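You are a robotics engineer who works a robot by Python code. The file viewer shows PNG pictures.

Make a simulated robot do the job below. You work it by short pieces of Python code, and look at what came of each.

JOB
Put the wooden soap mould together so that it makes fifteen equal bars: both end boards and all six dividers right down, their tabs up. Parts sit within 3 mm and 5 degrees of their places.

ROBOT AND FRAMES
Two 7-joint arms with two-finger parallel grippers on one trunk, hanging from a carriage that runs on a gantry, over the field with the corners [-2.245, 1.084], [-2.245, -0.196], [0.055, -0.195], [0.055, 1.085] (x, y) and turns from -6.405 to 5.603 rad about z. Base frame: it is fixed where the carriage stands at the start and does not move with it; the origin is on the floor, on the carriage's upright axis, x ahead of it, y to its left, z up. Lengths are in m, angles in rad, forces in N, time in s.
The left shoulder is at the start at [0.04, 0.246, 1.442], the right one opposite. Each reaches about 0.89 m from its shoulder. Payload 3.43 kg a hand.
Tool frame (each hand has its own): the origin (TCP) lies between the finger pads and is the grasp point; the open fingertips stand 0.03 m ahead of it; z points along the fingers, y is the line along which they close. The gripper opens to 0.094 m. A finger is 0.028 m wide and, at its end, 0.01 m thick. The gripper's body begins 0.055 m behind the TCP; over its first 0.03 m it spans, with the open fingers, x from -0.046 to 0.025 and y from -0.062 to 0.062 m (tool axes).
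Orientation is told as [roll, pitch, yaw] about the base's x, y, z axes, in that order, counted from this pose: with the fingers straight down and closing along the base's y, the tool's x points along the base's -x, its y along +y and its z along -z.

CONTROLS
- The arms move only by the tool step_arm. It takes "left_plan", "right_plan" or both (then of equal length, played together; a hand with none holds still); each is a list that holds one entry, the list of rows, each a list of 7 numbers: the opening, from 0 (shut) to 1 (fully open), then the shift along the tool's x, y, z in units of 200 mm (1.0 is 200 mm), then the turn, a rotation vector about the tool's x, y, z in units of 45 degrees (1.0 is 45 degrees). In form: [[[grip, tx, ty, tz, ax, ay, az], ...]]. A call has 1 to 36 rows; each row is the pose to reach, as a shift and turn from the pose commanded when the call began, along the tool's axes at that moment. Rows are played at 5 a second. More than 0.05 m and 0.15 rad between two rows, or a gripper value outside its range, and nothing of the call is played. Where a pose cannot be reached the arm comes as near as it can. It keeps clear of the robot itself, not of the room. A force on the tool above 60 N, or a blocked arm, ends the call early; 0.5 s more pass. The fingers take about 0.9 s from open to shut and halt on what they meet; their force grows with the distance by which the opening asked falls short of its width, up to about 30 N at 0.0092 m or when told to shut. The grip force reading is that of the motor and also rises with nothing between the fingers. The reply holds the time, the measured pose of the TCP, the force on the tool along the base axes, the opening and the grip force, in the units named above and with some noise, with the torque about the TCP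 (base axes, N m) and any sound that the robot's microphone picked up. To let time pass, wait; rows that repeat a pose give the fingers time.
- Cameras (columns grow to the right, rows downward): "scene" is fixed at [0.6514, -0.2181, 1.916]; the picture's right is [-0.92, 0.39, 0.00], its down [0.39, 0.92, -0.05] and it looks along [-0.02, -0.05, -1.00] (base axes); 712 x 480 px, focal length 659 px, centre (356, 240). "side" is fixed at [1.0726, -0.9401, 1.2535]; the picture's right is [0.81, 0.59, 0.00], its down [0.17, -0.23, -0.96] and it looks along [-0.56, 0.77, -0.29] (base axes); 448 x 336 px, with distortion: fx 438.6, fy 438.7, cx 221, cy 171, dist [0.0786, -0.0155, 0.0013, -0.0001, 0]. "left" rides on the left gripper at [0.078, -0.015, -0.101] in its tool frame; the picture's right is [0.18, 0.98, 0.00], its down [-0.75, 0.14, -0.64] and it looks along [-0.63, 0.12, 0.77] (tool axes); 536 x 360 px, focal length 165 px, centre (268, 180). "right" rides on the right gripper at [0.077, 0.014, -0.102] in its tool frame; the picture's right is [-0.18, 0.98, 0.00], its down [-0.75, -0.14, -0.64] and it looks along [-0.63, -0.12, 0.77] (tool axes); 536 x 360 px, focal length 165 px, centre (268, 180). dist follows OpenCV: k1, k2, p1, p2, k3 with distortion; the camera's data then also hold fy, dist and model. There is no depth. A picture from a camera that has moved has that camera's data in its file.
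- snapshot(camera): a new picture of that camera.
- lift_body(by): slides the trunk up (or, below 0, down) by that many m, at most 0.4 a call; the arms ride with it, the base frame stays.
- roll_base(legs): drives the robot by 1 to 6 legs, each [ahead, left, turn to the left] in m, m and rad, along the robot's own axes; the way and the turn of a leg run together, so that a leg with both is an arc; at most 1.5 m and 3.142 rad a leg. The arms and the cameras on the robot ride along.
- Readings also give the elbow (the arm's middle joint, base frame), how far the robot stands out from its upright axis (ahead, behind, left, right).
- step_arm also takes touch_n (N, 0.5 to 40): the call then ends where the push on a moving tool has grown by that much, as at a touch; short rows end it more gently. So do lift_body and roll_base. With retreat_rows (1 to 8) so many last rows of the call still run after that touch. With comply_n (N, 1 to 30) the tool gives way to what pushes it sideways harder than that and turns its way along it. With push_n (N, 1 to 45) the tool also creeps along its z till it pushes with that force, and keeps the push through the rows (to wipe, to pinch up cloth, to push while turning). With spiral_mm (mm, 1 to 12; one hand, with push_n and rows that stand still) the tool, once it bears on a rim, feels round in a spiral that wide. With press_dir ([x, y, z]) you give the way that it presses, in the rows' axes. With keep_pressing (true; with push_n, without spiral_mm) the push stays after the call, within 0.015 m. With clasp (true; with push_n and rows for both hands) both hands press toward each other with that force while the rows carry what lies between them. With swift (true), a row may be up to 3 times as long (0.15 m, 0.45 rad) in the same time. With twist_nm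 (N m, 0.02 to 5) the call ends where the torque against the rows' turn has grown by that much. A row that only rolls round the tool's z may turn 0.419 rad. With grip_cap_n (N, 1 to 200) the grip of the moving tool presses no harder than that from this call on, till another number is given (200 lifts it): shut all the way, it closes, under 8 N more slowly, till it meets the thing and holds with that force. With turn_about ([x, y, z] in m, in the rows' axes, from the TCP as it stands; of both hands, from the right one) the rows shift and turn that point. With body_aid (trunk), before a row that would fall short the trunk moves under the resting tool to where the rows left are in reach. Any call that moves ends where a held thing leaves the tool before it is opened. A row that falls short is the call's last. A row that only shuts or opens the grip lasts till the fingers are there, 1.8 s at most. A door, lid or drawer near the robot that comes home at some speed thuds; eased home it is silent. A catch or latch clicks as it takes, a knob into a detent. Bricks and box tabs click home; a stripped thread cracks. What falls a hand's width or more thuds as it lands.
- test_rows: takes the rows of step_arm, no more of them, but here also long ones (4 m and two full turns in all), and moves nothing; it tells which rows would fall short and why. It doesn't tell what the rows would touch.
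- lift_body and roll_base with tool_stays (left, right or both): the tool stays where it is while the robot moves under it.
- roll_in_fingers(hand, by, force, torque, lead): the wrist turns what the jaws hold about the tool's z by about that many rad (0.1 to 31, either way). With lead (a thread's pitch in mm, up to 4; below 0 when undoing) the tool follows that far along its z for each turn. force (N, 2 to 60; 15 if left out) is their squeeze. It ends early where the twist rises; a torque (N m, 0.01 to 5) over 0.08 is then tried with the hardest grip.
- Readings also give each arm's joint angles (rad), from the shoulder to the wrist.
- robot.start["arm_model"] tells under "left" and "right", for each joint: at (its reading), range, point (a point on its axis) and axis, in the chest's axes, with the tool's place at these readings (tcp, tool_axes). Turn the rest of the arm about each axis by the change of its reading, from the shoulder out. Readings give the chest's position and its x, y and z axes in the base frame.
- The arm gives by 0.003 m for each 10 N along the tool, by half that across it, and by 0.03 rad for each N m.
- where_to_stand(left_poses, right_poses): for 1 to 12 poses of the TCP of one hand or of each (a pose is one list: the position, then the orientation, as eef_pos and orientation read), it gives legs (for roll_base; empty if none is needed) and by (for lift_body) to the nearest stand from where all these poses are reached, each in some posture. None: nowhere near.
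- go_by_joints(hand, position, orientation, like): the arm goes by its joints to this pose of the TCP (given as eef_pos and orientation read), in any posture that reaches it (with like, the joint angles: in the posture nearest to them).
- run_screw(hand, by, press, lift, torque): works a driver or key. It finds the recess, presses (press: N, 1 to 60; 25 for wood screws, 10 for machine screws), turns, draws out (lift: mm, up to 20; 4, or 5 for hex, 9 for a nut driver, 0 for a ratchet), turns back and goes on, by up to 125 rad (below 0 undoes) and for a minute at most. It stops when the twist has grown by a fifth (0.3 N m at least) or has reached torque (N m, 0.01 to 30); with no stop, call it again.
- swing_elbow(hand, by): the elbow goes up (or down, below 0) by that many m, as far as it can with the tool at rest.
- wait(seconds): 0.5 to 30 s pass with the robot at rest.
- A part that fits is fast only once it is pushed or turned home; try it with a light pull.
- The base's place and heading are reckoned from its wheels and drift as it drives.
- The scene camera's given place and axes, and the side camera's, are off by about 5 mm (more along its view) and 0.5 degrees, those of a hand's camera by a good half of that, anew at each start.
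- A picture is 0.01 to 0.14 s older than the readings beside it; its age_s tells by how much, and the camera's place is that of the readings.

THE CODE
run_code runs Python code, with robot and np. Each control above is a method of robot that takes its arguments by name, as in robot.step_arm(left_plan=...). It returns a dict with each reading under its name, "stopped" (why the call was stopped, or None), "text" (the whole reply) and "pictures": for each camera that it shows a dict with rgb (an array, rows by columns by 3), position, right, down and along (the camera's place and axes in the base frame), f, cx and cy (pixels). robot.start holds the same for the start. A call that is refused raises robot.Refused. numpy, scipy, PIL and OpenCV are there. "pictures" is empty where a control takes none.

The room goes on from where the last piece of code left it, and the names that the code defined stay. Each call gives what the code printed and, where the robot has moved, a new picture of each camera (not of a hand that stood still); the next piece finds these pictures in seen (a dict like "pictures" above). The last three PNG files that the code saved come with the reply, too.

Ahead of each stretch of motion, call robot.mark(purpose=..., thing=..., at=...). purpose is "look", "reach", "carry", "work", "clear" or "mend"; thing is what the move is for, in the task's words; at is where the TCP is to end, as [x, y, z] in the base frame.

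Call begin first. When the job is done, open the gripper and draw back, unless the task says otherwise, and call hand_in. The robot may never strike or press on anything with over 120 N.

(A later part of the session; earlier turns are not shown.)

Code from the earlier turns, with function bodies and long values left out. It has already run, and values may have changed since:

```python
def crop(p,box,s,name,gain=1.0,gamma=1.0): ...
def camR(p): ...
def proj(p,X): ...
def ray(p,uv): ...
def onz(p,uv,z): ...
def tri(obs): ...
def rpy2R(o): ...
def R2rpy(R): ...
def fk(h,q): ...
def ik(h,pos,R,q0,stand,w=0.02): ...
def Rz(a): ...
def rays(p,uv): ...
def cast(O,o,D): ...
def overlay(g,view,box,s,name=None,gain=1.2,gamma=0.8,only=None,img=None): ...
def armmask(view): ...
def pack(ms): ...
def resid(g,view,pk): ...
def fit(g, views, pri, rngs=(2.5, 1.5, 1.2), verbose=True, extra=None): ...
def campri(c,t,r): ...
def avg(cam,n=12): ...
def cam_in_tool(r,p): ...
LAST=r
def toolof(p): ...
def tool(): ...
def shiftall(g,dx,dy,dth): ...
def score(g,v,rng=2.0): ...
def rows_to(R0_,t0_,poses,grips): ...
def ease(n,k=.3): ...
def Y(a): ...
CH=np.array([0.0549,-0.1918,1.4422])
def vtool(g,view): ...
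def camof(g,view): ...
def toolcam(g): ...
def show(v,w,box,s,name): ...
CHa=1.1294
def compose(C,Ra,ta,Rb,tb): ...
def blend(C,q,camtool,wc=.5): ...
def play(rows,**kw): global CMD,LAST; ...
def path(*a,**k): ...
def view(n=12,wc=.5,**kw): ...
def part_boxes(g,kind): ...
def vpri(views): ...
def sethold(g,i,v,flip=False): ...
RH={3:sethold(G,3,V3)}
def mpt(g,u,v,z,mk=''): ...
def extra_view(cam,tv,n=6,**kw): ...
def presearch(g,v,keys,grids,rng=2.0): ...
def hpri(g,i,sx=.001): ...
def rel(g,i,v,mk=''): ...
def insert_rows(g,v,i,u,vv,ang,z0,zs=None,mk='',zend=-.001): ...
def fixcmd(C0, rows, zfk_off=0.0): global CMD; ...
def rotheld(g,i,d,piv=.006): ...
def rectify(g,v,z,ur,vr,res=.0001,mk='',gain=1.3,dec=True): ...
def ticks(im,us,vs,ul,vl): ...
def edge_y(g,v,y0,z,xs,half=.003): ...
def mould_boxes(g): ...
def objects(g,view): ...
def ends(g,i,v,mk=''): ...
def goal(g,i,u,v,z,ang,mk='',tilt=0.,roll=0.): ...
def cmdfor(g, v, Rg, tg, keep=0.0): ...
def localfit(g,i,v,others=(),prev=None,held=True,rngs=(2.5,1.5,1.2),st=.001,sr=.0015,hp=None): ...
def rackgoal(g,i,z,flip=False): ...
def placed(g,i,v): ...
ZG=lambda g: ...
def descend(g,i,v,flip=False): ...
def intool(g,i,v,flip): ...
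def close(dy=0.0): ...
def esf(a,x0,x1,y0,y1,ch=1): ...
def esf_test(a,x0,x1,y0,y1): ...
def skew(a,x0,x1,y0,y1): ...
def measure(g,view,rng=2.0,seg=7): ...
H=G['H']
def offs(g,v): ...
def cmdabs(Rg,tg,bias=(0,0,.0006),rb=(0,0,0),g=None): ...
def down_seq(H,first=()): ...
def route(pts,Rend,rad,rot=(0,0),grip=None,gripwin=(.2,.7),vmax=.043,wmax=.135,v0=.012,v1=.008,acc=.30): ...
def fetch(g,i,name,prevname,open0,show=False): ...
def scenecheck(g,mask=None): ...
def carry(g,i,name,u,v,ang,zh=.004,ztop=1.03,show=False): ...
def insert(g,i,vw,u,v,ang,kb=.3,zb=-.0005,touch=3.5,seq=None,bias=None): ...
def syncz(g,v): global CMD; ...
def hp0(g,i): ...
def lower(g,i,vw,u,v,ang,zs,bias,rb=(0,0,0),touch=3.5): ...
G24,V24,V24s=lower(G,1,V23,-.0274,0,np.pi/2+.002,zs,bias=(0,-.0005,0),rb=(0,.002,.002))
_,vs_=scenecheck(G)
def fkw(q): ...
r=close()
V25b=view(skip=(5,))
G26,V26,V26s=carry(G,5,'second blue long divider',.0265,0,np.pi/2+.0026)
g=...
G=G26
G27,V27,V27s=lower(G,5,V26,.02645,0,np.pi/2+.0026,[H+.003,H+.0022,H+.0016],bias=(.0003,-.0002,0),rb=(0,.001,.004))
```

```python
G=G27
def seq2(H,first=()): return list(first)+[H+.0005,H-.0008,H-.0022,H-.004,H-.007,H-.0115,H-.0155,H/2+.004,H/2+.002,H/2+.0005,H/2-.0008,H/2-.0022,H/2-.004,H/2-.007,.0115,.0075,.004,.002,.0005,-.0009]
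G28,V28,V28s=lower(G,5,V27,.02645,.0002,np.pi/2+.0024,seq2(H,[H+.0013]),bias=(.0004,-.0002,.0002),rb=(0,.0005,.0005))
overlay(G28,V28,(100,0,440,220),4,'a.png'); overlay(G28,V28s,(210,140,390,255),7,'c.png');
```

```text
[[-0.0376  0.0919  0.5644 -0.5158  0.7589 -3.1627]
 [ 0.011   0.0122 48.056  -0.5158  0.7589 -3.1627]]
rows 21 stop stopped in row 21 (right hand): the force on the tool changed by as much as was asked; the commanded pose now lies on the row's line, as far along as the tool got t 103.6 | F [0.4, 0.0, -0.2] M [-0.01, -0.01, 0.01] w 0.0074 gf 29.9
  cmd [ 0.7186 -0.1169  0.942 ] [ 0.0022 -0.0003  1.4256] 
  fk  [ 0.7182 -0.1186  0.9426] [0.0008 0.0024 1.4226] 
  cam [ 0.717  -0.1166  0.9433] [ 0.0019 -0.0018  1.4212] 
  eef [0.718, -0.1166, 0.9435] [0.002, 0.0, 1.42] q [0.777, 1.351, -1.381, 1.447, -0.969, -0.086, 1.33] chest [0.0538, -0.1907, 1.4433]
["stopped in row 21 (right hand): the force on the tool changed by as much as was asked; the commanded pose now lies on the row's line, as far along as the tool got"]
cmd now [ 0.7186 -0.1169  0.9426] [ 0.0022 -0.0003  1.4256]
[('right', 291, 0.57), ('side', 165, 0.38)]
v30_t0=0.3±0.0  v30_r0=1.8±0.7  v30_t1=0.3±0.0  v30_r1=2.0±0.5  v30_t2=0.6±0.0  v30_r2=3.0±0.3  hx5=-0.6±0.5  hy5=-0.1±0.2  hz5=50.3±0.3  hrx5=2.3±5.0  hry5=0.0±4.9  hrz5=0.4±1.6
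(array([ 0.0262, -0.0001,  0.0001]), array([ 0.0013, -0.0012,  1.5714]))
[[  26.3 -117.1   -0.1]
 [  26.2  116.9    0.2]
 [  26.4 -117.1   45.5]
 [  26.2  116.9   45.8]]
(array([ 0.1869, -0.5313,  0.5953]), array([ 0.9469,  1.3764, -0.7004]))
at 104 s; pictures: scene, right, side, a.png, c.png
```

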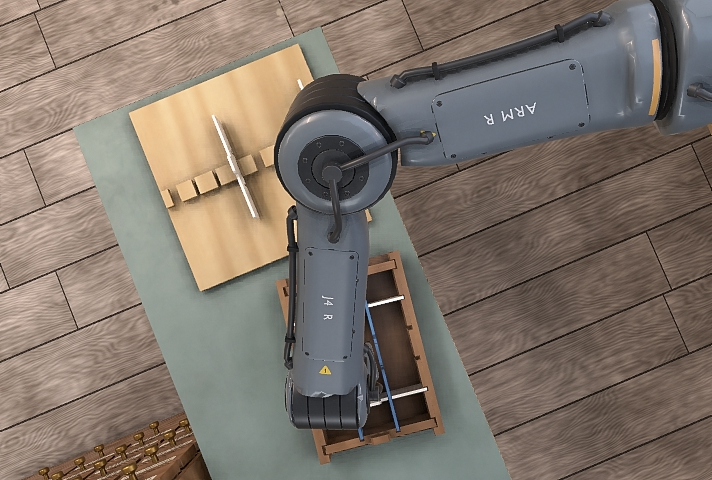

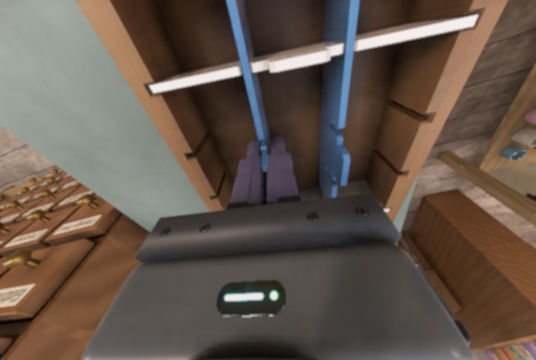

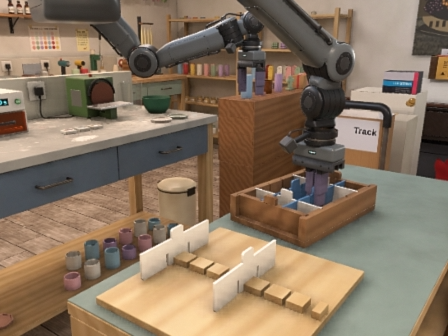

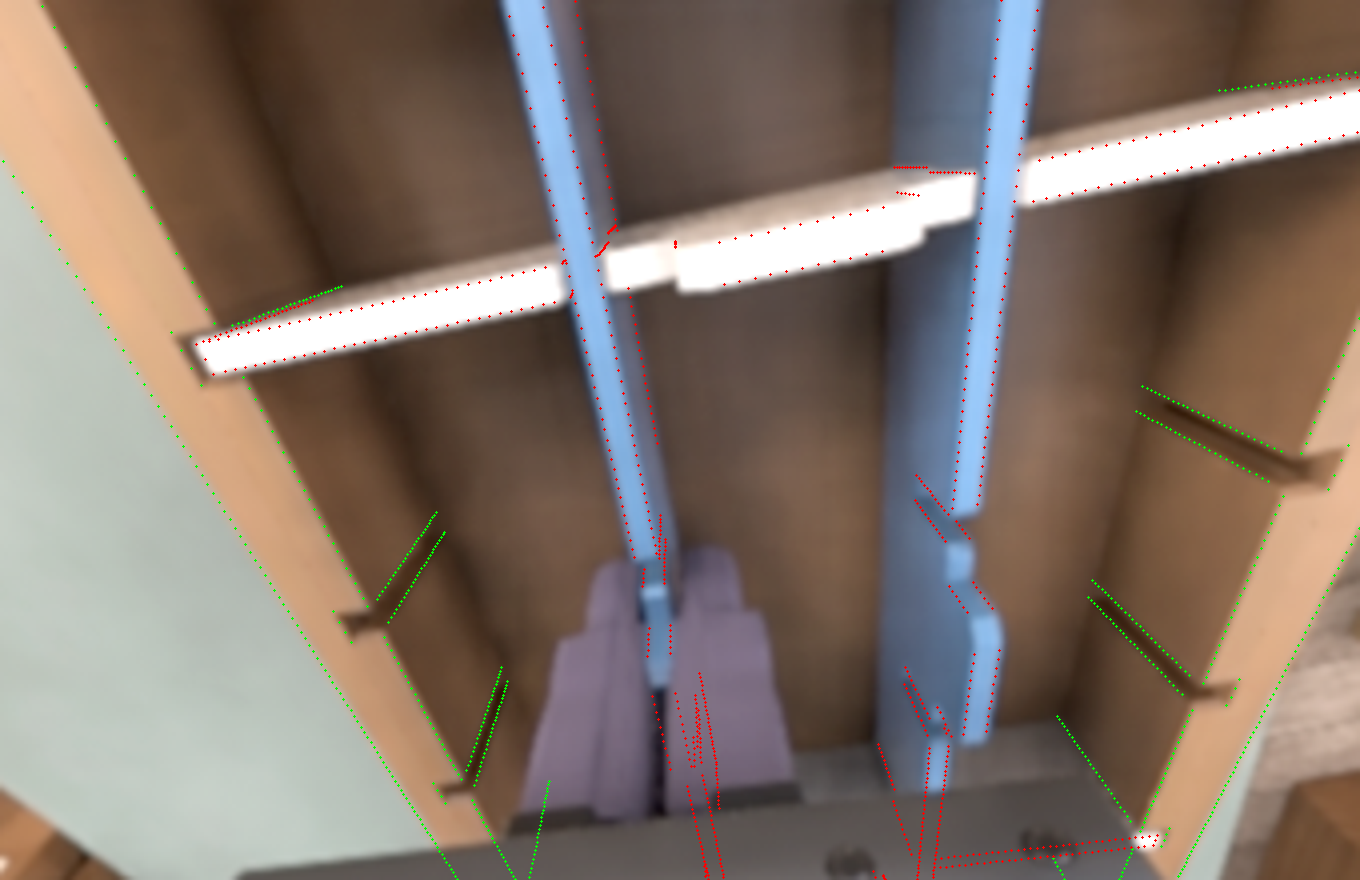

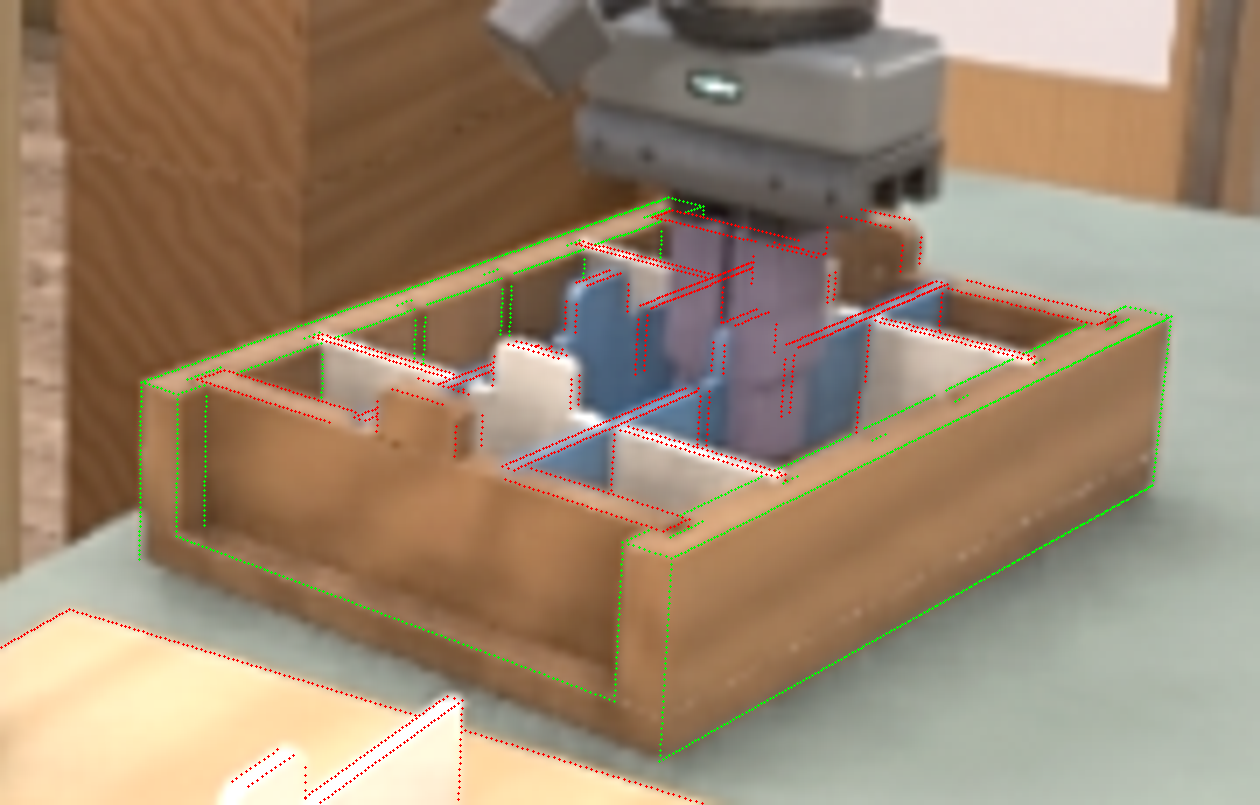

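```python
G=G28; placed(G,5,V28); syncz(G,V28)
G,V29=fetch(G,4,'white divider with bottom slots','second blue long divider',.21)
_,vs_=scenecheck(G); overlay(G,vs_,(265,240,455,475),5,'b.png');
```

```text
every row is in reach
rows 1 stop None t 104.3 | F [0.0, 0.0, -0.1] M [0.01, -0.01, -0.01] w 0.0197 gf 0.0
  cmd [ 0.7186 -0.1169  0.9434] [ 0.0022 -0.0003  1.4256] 
  fk  [ 0.7184 -0.1182  0.9426] [0.0003 0.0005 1.4224] 
  cam [ 0.717  -0.1164  0.9432] [ 0.0018 -0.0021  1.4211] 
  eef [0.718, -0.1166, 0.9434] [0.002, 0.0, 1.42] q [0.777, 1.351, -1.381, 1.447, -0.967, -0.086, 1.33] chest [0.0538, -0.1907, 1.4433]
rows 19 stop None t 108.5 | F [-0.4, 0.5, 0.0] M [-0.01, 0.0, 0.04] w 0.0197 gf 0.1
  cmd [ 0.7587 -0.4467  0.9398] [0.     0.     1.5705] 
  fk  [ 0.7601 -0.4468  0.9396] [ 0.0015 -0.0047  1.5717] 
  cam [ 0.7589 -0.4467  0.9402] [ 0.0016 -0.0043  1.5705] 
  eef [0.7597, -0.4454, 0.9402] [0.002, -0.004, 1.572] q [0.641, 1.693, -1.983, 1.302, -0.244, 0.363, 0.991] chest [0.0536, -0.1896, 1.4459]
[('right', 129, 0.54)]
v31_t0=0.6±0.0  v31_r0=-0.4±0.7  v31_t1=-0.3±0.1  v31_r1=0.1±0.3  v31_t2=0.3±0.0  v31_r2=1.2±0.6
part in tool [-0.0002  0.0013  0.0502] [0.0016 0.0041 0.0014]
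(array([ 1.4088, -0.1874,  0.1989]), array([3.8039, 2.2248, 1.7565]))
[('scene', 196, 0.17)]
mx=692.8±0.1  my=-112.8±0.2  ma=-147.3±1.0  pu3=-0.8±0.3  pv3=119.3±0.3  pa3=3142.5±2.7  pu7=-0.7±0.4  pv7=-119.1±0.3  pa7=1.9±2.1  pu2=-0.2±2.0  pv2=69.3±0.3  pa2=3138.9±2.5  pu6=-0.3±2.0  pv6=-68.7±0.3  pa6=3139.5±3.2  pu1=-27.9±0.1  pv1=0.4±2.0  pa1=1574.0±1.6  pu5=26.3±0.2  pv5=-0.1±2.0  pa5=1569.4±2.0
mould moved [np.float64(0.09), np.float64(-0.04), np.float64(-0.41)]
at 109 s; pictures: scene, right, side, a.png, b.png
```

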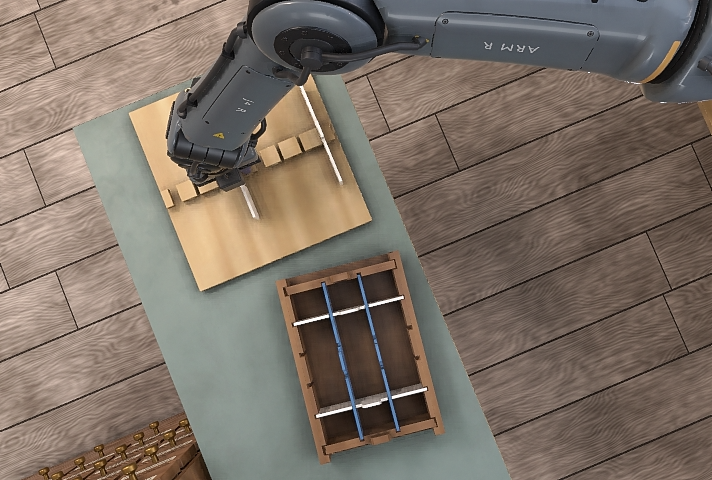

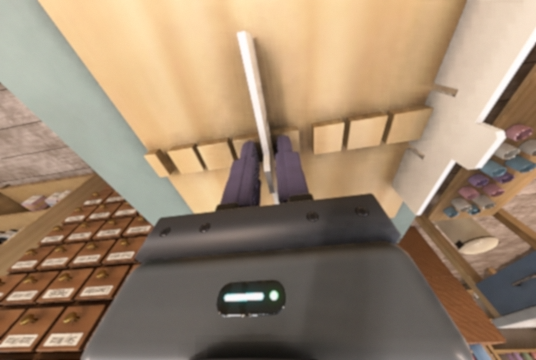

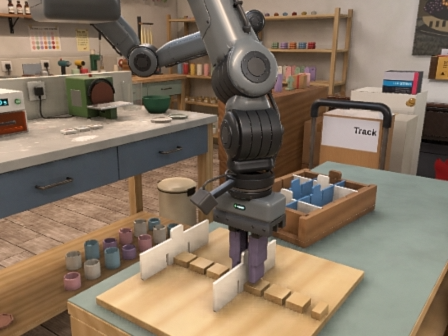

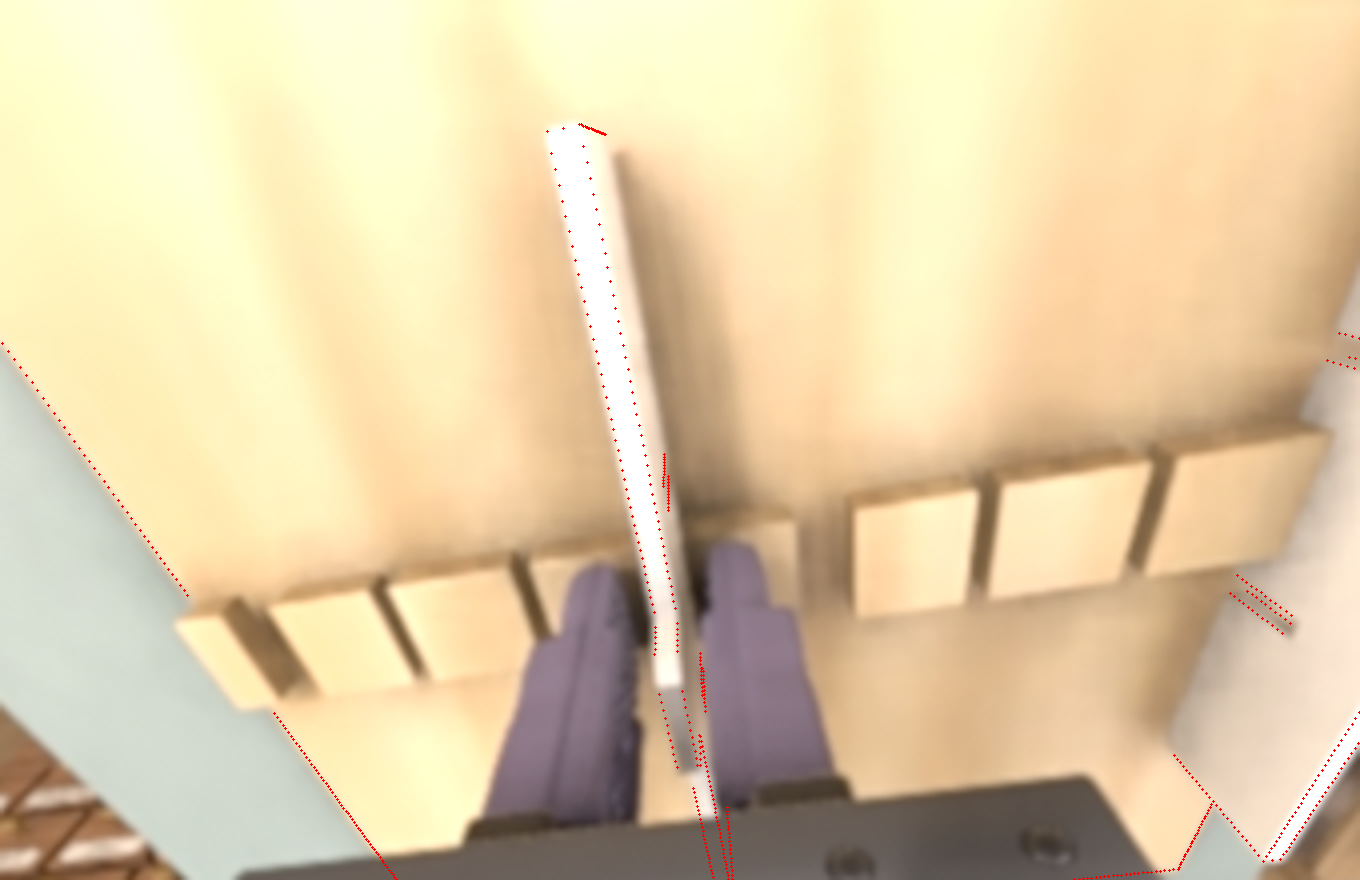

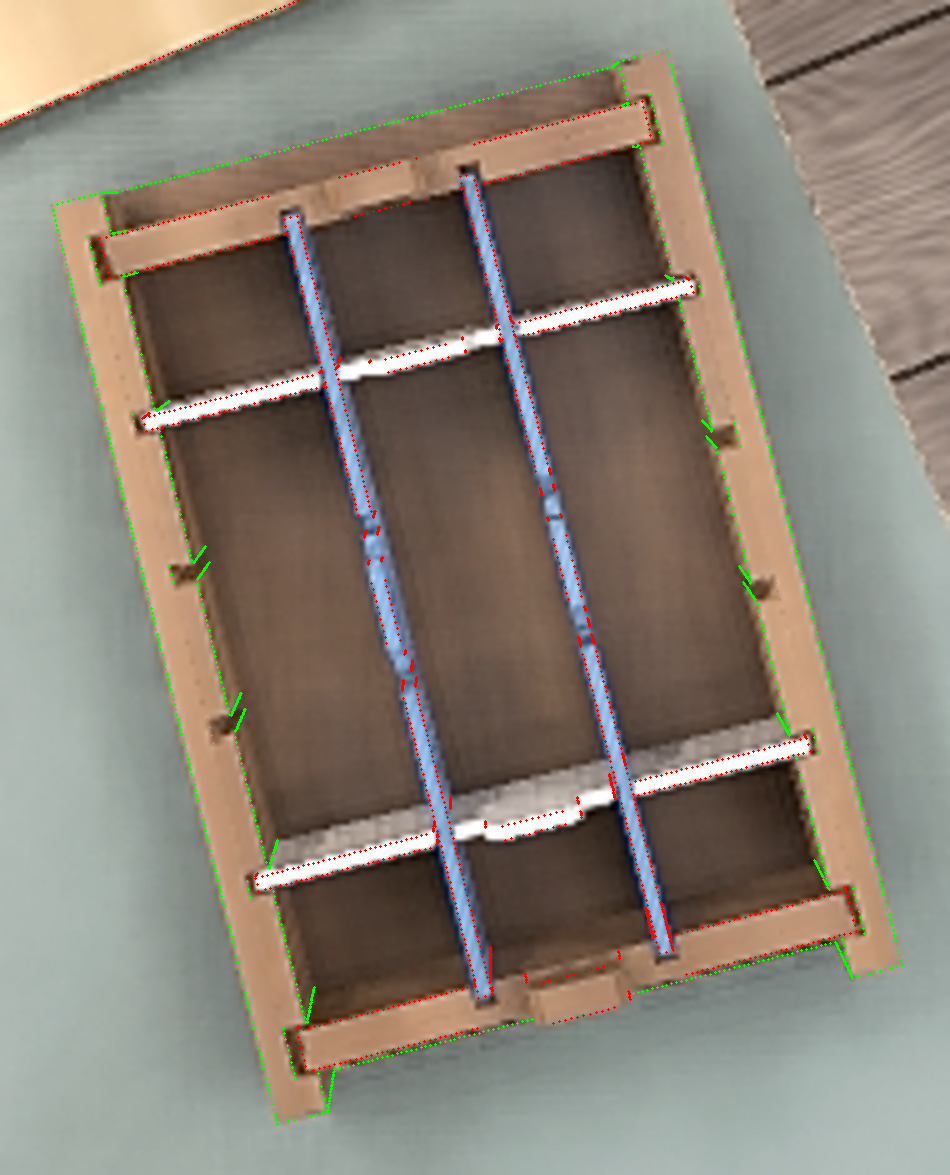

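```python
G.update(pu1=-.02785,pu5=.02625,pu7=-.0005,pv2=.0693,pv6=-.0687)
RH[4]=sethold(G,4,V29)
r=close(.0007); assert 0.002<r['right_gripper_width']<0.009 and r['right_finger_force']>15
def hp0(g,i): return {f'hx{i}':(None,.001),f'hy{i}':(0,.0005),f'hz{i}':(None,.001),f'hrx{i}':(0,.012),f'hry{i}':(None,.004),f'hrz{i}':(0,.004)}
G30,V30,V30s=carry(G,4,'white divider with bottom slots',-.0008,.0232,np.pi)
g,_=fit(G30,[V30,V30s],{**{k:(None,s[1]) for k,s in campri('v'+V30['id'],.001,.0015).items()},**{k:(None,.001) for k in('pv1','pu1','pv5','pu5','pv6','pv2')}},rngs=(1.5,1.2)); print(rel(g,4,V30))
overlay(G30,V30,(100,0,440,220),4,'a.png'); overlay(G30,V30s,(210,140,390,255),7,'c.png');
```

```text
part in tool [-0.0002  0.0013  0.0502] [0.0016 0.0041 0.0014]
rows 2 stop None t 109.5 | F [0.0, -0.2, 0.3] M [-0.01, -0.01, -0.03] w 0.0077 gf 30.6
  cmd [ 0.758  -0.4467  0.9398] [0.     0.     1.5705] 
  fk  [ 0.759  -0.4467  0.9396] [ 0.0019 -0.0047  1.5716] 
  cam [ 0.7569 -0.447   0.9395] [ 0.003  -0.0042  1.5724] 
  eef [0.7585, -0.4457, 0.9389] [0.002, -0.004, 1.572] q [0.641, 1.695, -1.983, 1.307, -0.244, 0.36, 0.991] chest [0.0536, -0.1896, 1.4459]
every row is in reach
rows 22 stop None t 114.3 | F [0.1, 0.3, -0.2] M [-0.01, 0.01, -0.03] w 0.0077 gf 30.2
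  cmd [ 0.6957 -0.0898  0.992 ] [ 0.     -0.0041  2.9947] 
  fk  [ 0.6952 -0.0904  0.9944] [ 0.0015 -0.0024  2.989 ] 
  cam [ 0.6938 -0.0897  0.9924] [ 0.0013 -0.0045  2.989 ] 
  eef [0.6948, -0.0877, 0.9925] [0.0, -0.004, 2.989] q [0.651, 1.37, -1.075, 1.588, -1.161, -0.164, -0.15] chest [0.0536, -0.191, 1.4445]
[('right', 315, 0.52), ('side', 155, 0.47)]
v32_t0=-0.4±0.1  v32_r0=2.2±0.4  v32_t1=0.1±0.1  v32_r1=2.3±0.7  v32_t2=-0.1±0.1  v32_r2=1.3±0.3  hx4=0.2±0.2  hy4=0.2±0.2  hz4=48.6±0.3  hrx4=1.2±1.9  hry4=6.4±3.2  hrz4=0.0±2.3
(array([-0.0011,  0.0227,  0.0517]), array([-0.0016,  0.0003,  3.1372]))
[[ 82.1  22.4  51.7]
 [-84.3  23.1  51.7]
 [ 82.1  22.3  97.3]
 [-84.3  23.   97.3]]
(array([-0.6101, -0.2612,  1.0703]), array([ 0.4124,  1.9414, -4.3218]))
[('right', 315, 0.52), ('side', 155, 0.48)]
v32_t0=-0.5±0.1  v32_t1=-0.3±0.1  v32_t2=0.1±0.1  v32_r0=4.5±0.6  v32_r1=2.6±0.7  v32_r2=0.8±0.3  pv1=0.6±0.7  pu1=-28.2±0.2  pv5=-0.7±0.2  pu5=26.0±0.1  pv6=-69.1±0.1  pv2=68.8±0.1
(array([-0.0011,  0.0224,  0.0519]), array([-0.0038, -0.0004,  3.1368]))
at 114 s; pictures: scene, right, side, a.png, c.png
```

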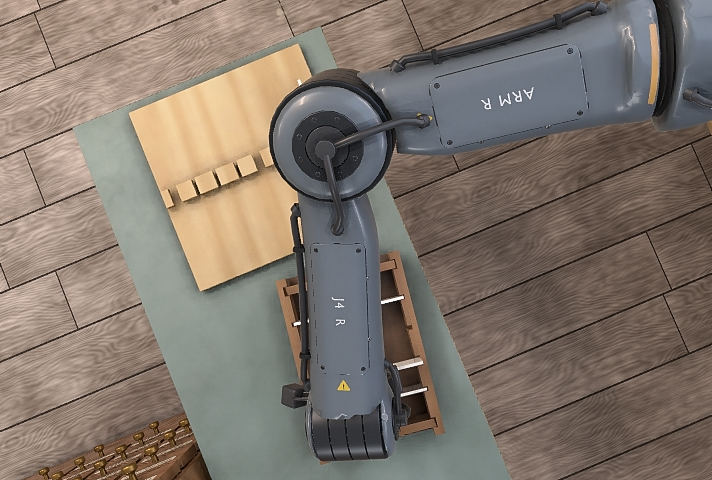

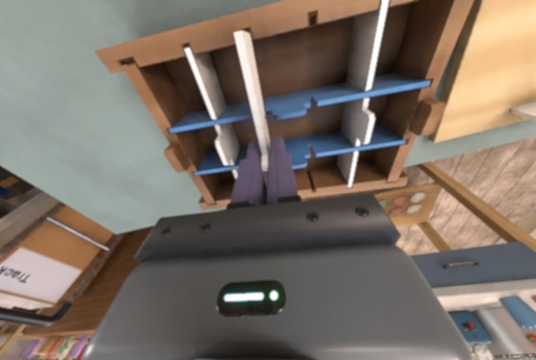

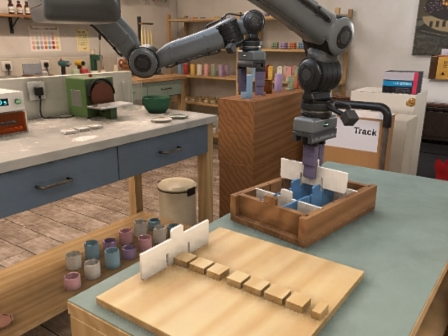

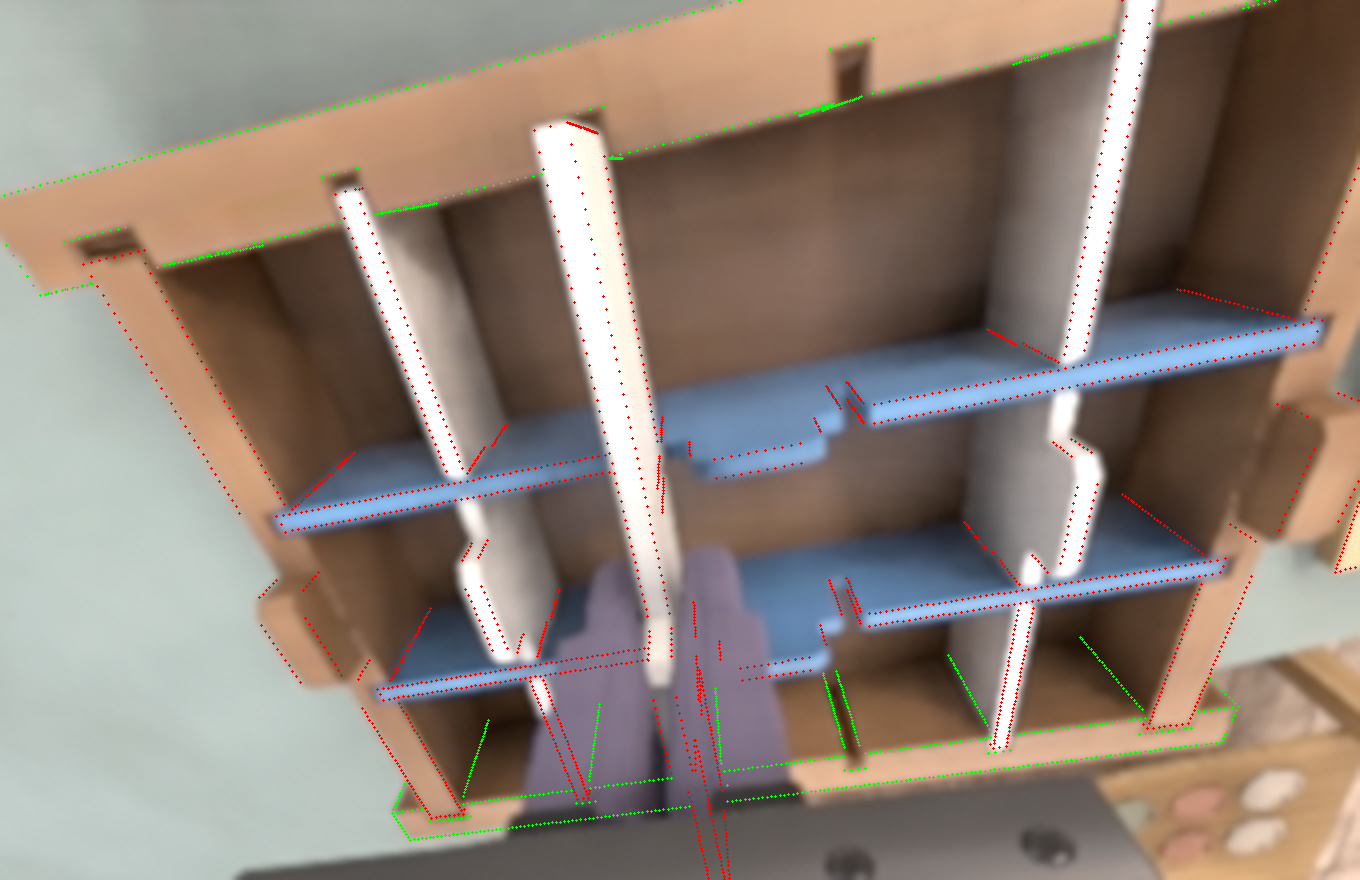

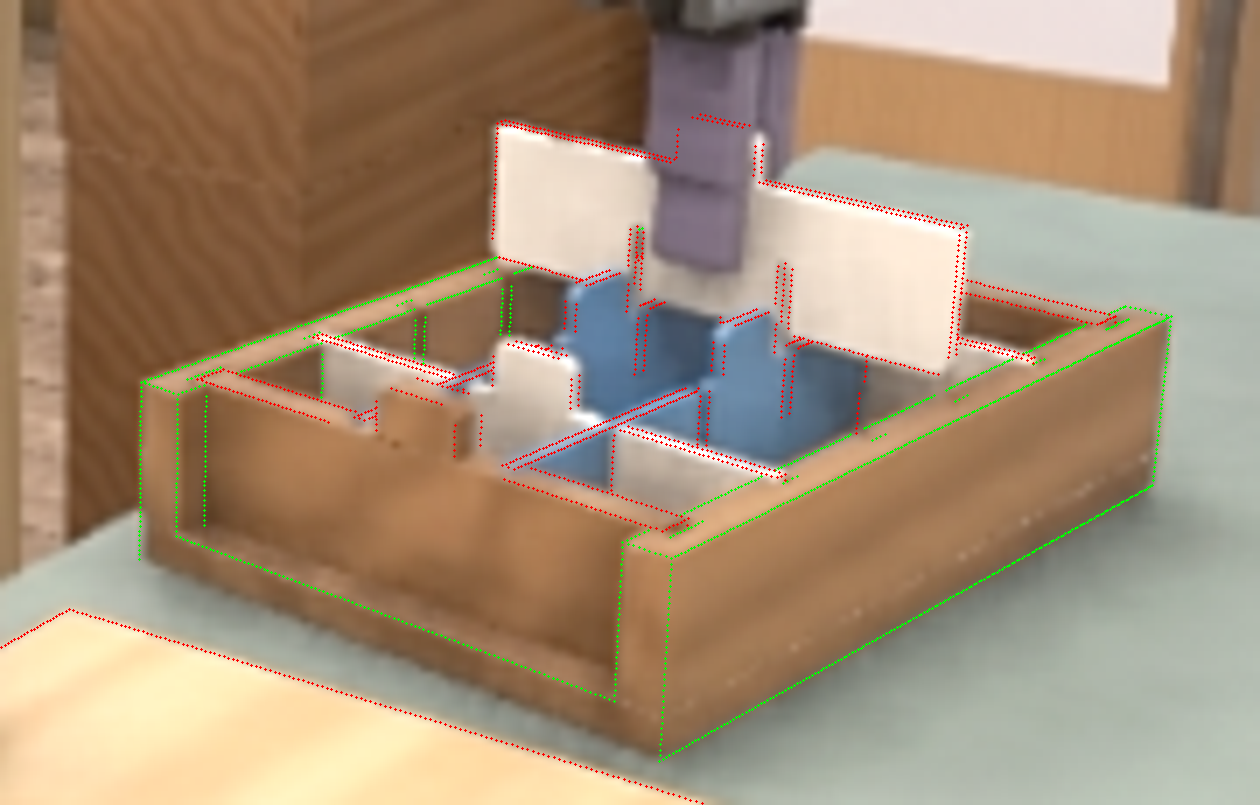

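```python
G=G30
zs=[H+.0045,H+.0028,H+.0016,H+.0005,H-.0008,H-.0022,H-.004,H-.007,H-.0115,H-.0155,H/2+.004]
G31,V31,V31s=lower(G,4,V30,-.0009,.0231,np.pi,zs,bias=(-.0001,-.0003,.0005),rb=(0,0,-.0015))
overlay(G31,V31,(100,0,440,220),4,'a.png'); overlay(G31,V31s,(210,140,390,255),7,'c.png');
```

```text
[[-0.2979 -0.4969  1.3317 -1.1719 -2.2623 -1.5243]
 [-0.2033 -0.4969 24.4773 -1.1719 -2.2623 -1.5243]]
rows 11 stop None t 116.8 | F [-0.3, -0.9, 0.1] M [-0.02, 0.07, 0.06] w 0.0077 gf 30.3
  cmd [ 0.6955 -0.0892  0.9675] [ 0.0012 -0.0064  2.9962] 
  fk  [ 0.6961 -0.0897  0.9688] [ 0.0022 -0.0033  2.9914] 
  cam [ 0.6948 -0.0894  0.9676] [ 0.0016 -0.0038  2.9916] 
  eef [0.6947, -0.0867, 0.9674] [0.002, -0.004, 2.991] q [0.674, 1.332, -1.155, 1.529, -1.1, -0.164, -0.178] chest [0.0536, -0.1911, 1.4448]
[('right', 273, 0.52), ('side', 146, 0.52)]
v33_t0=0.1±0.0  v33_r0=-1.5±0.6  v33_t1=0.2±0.1  v33_r1=1.3±0.7  v33_t2=-0.9±0.1  v33_r2=1.3±0.3  hx4=0.2±0.2  hy4=0.2±0.1  hz4=48.4±0.3  hrx4=3.9±1.9  hry4=6.2±4.0  hrz4=-1.4±2.2
(array([-0.0004,  0.0234,  0.0261]), array([-0.0003,  0.0016,  3.1411]))
[[ 82.8  23.3  26.2]
 [-83.6  23.4  26. ]
 [ 82.8  23.3  71.8]
 [-83.7  23.4  71.6]]
(array([ 0.3374,  0.0517, -0.254 ]), array([-2.4492, -1.7373, -3.355 ]))
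at 117 s; pictures: scene, right, side, a.png, c.png
```

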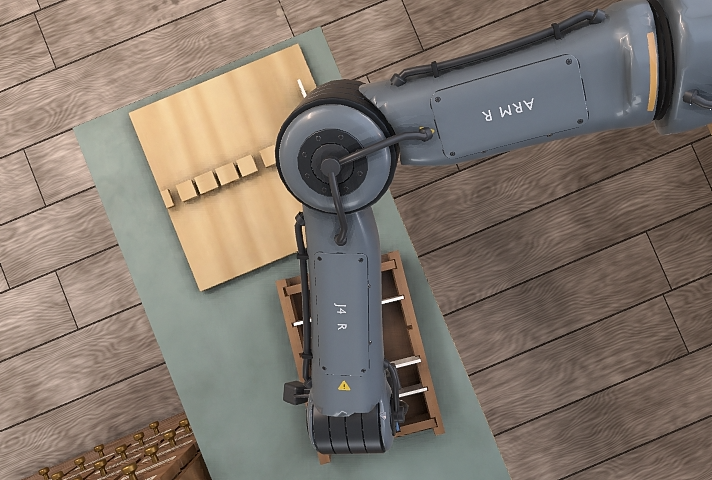

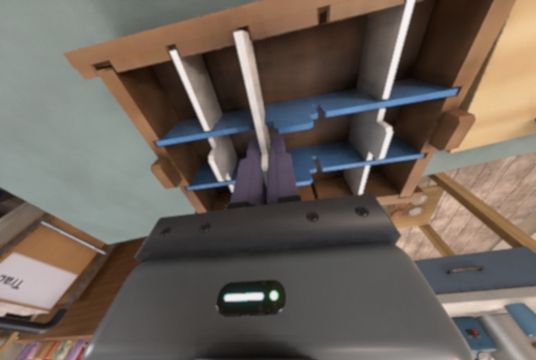

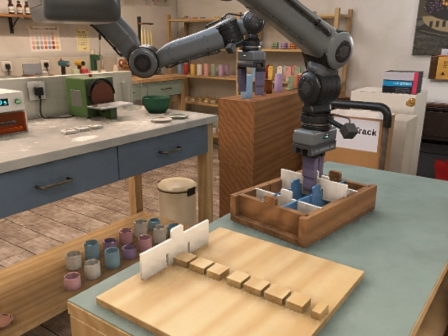

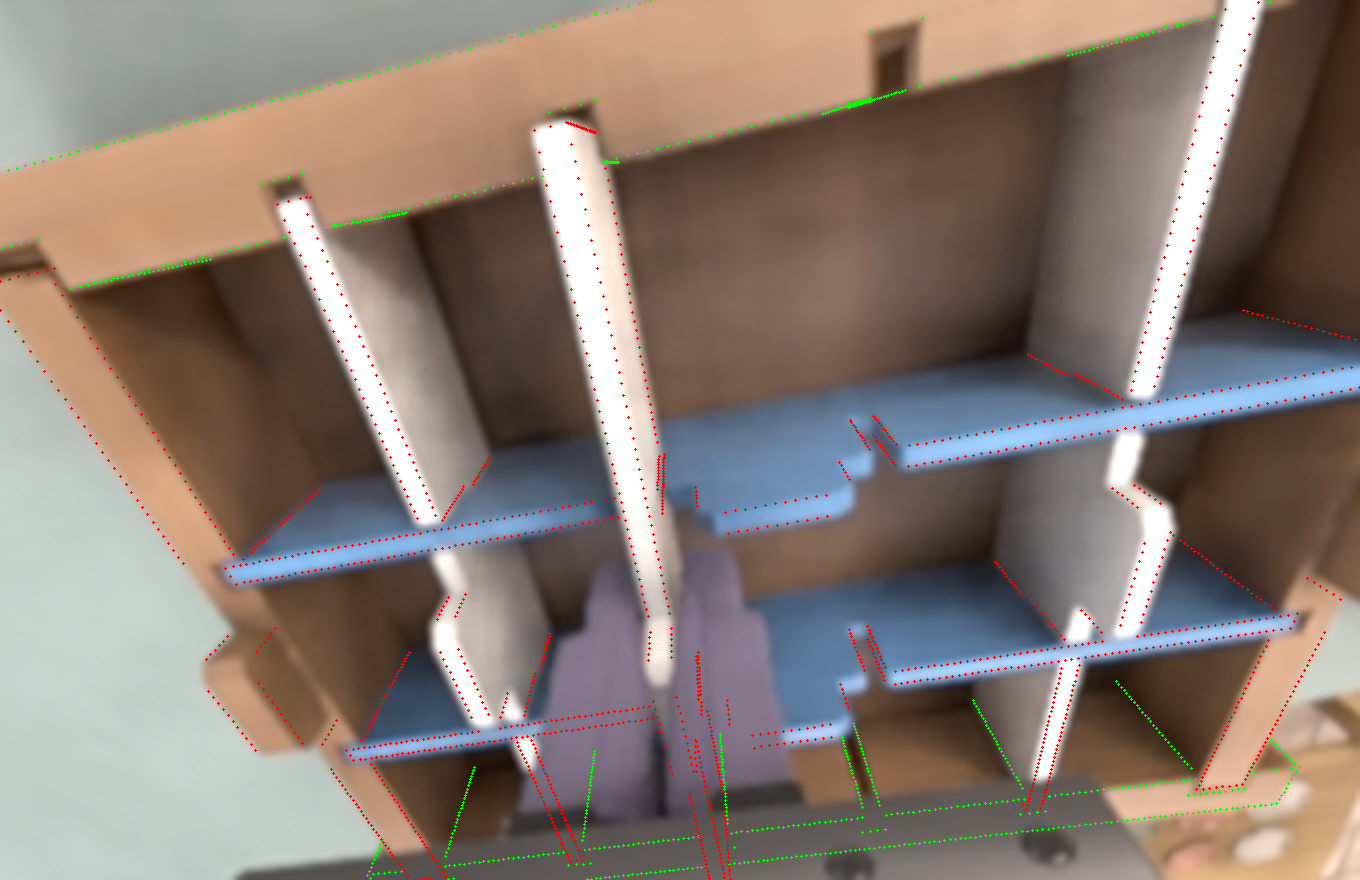

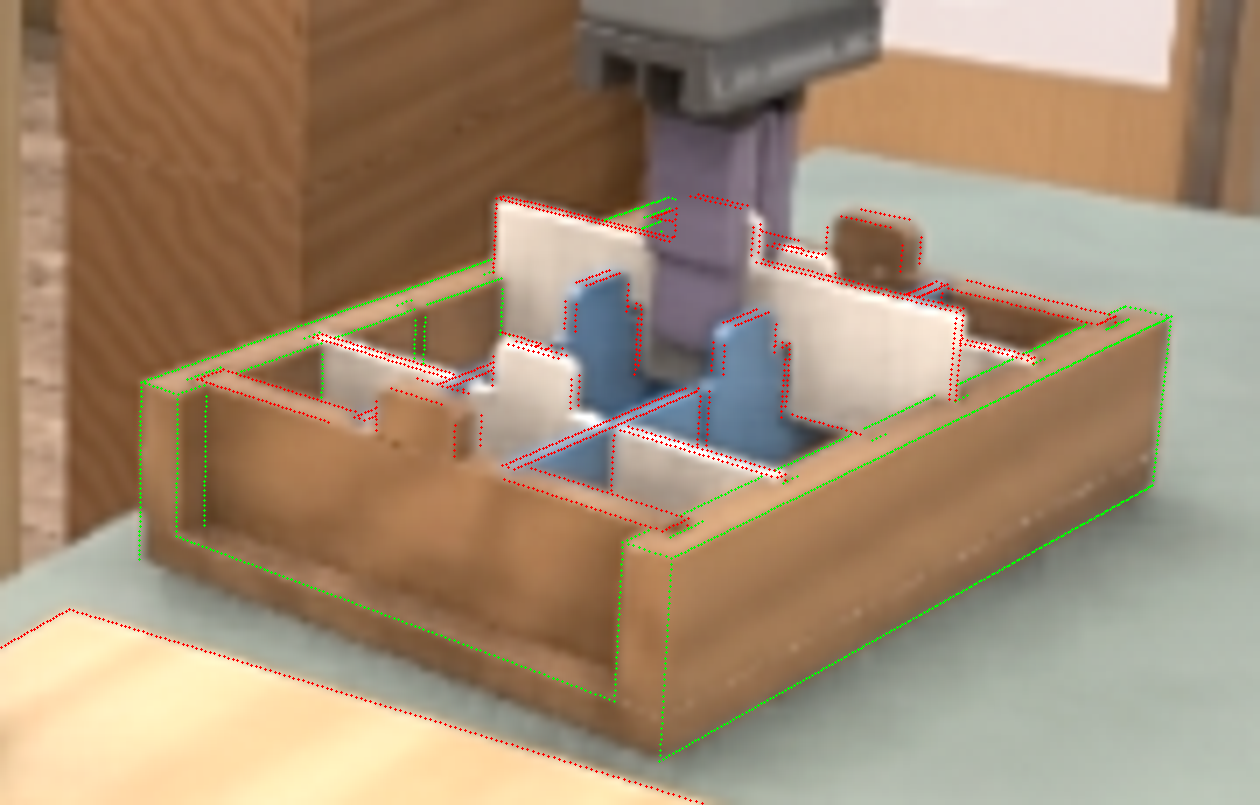

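```python
G=G31
zs=[H/2+.0028,H/2+.0016,H/2+.0005,H/2-.0008,H/2-.0022,H/2-.004,H/2-.007,.0115,.0075,.004,.002,.0005,-.0009]
G32,V32,V32s=lower(G,4,V31,-.0008,.0231,np.pi,zs,bias=(.0003,0,-.0002),rb=(-.001,0,-.002))
overlay(G32,V32,(100,0,440,220),4,'a.png'); overlay(G32,V32s,(210,140,390,255),7,'c.png');
```

```text
[[-0.2891  0.1973  0.7034 -1.753   0.1542  0.9116]
 [-0.1217  0.1666 27.0487 -1.753   0.1542  0.9116]]
rows 13 stop stopped in row 13 (right hand): the force on the tool changed by as much as was asked; the commanded pose now lies on the row's line, as far along as the tool got t 120.1 | F [3.1, -0.4, 0.0] M [0.01, -0.05, 0.07] w 0.0077 gf 29.7
  cmd [ 0.6952 -0.0894  0.9405] [ 0.0029 -0.0062  2.9953] 
  fk  [ 0.6948 -0.0901  0.9439] [ 0.0022 -0.0038  2.9921] 
  cam [ 0.6941 -0.0907  0.9423] [ 0.0034 -0.0025  2.9931] 
  eef [0.6952, -0.0887, 0.943] [0.002, -0.002, 2.993] q [0.646, 1.292, -1.171, 1.475, -1.051, -0.171, -0.206] chest [0.0539, -0.1911, 1.4447]
["stopped in row 13 (right hand): the force on the tool changed by as much as was asked; the commanded pose now lies on the row's line, as far along as the tool got"]
cmd now [ 0.6952 -0.0894  0.9439] [ 0.0029 -0.0062  2.9953]
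[('right', 292, 0.66), ('side', 150, 0.49)]
v34_t0=0.7±0.0  v34_r0=-1.3±0.5  v34_t1=-0.1±0.0  v34_r1=0.2±0.6  v34_t2=-0.9±0.0  v34_r2=1.6±0.2  hx4=0.3±0.2  hy4=-0.1±0.2  hz4=48.3±0.3  hrx4=9.8±2.9  hry4=6.7±4.5  hrz4=-1.3±2.3
(array([-0.0003,  0.023 ,  0.0019]), array([-0.0057,  0.0036, -3.1408]))
[[ 82.9  23.1   2.2]
 [-83.5  22.9   1.6]
 [ 82.8  22.8  47.8]
 [-83.7  22.7  47.2]]
(array([ 0.6011, -0.3735, -0.9111]), array([-1.1804, -3.0357, -1.0518]))
at 120 s; pictures: scene, right, side, a.png, c.png
```

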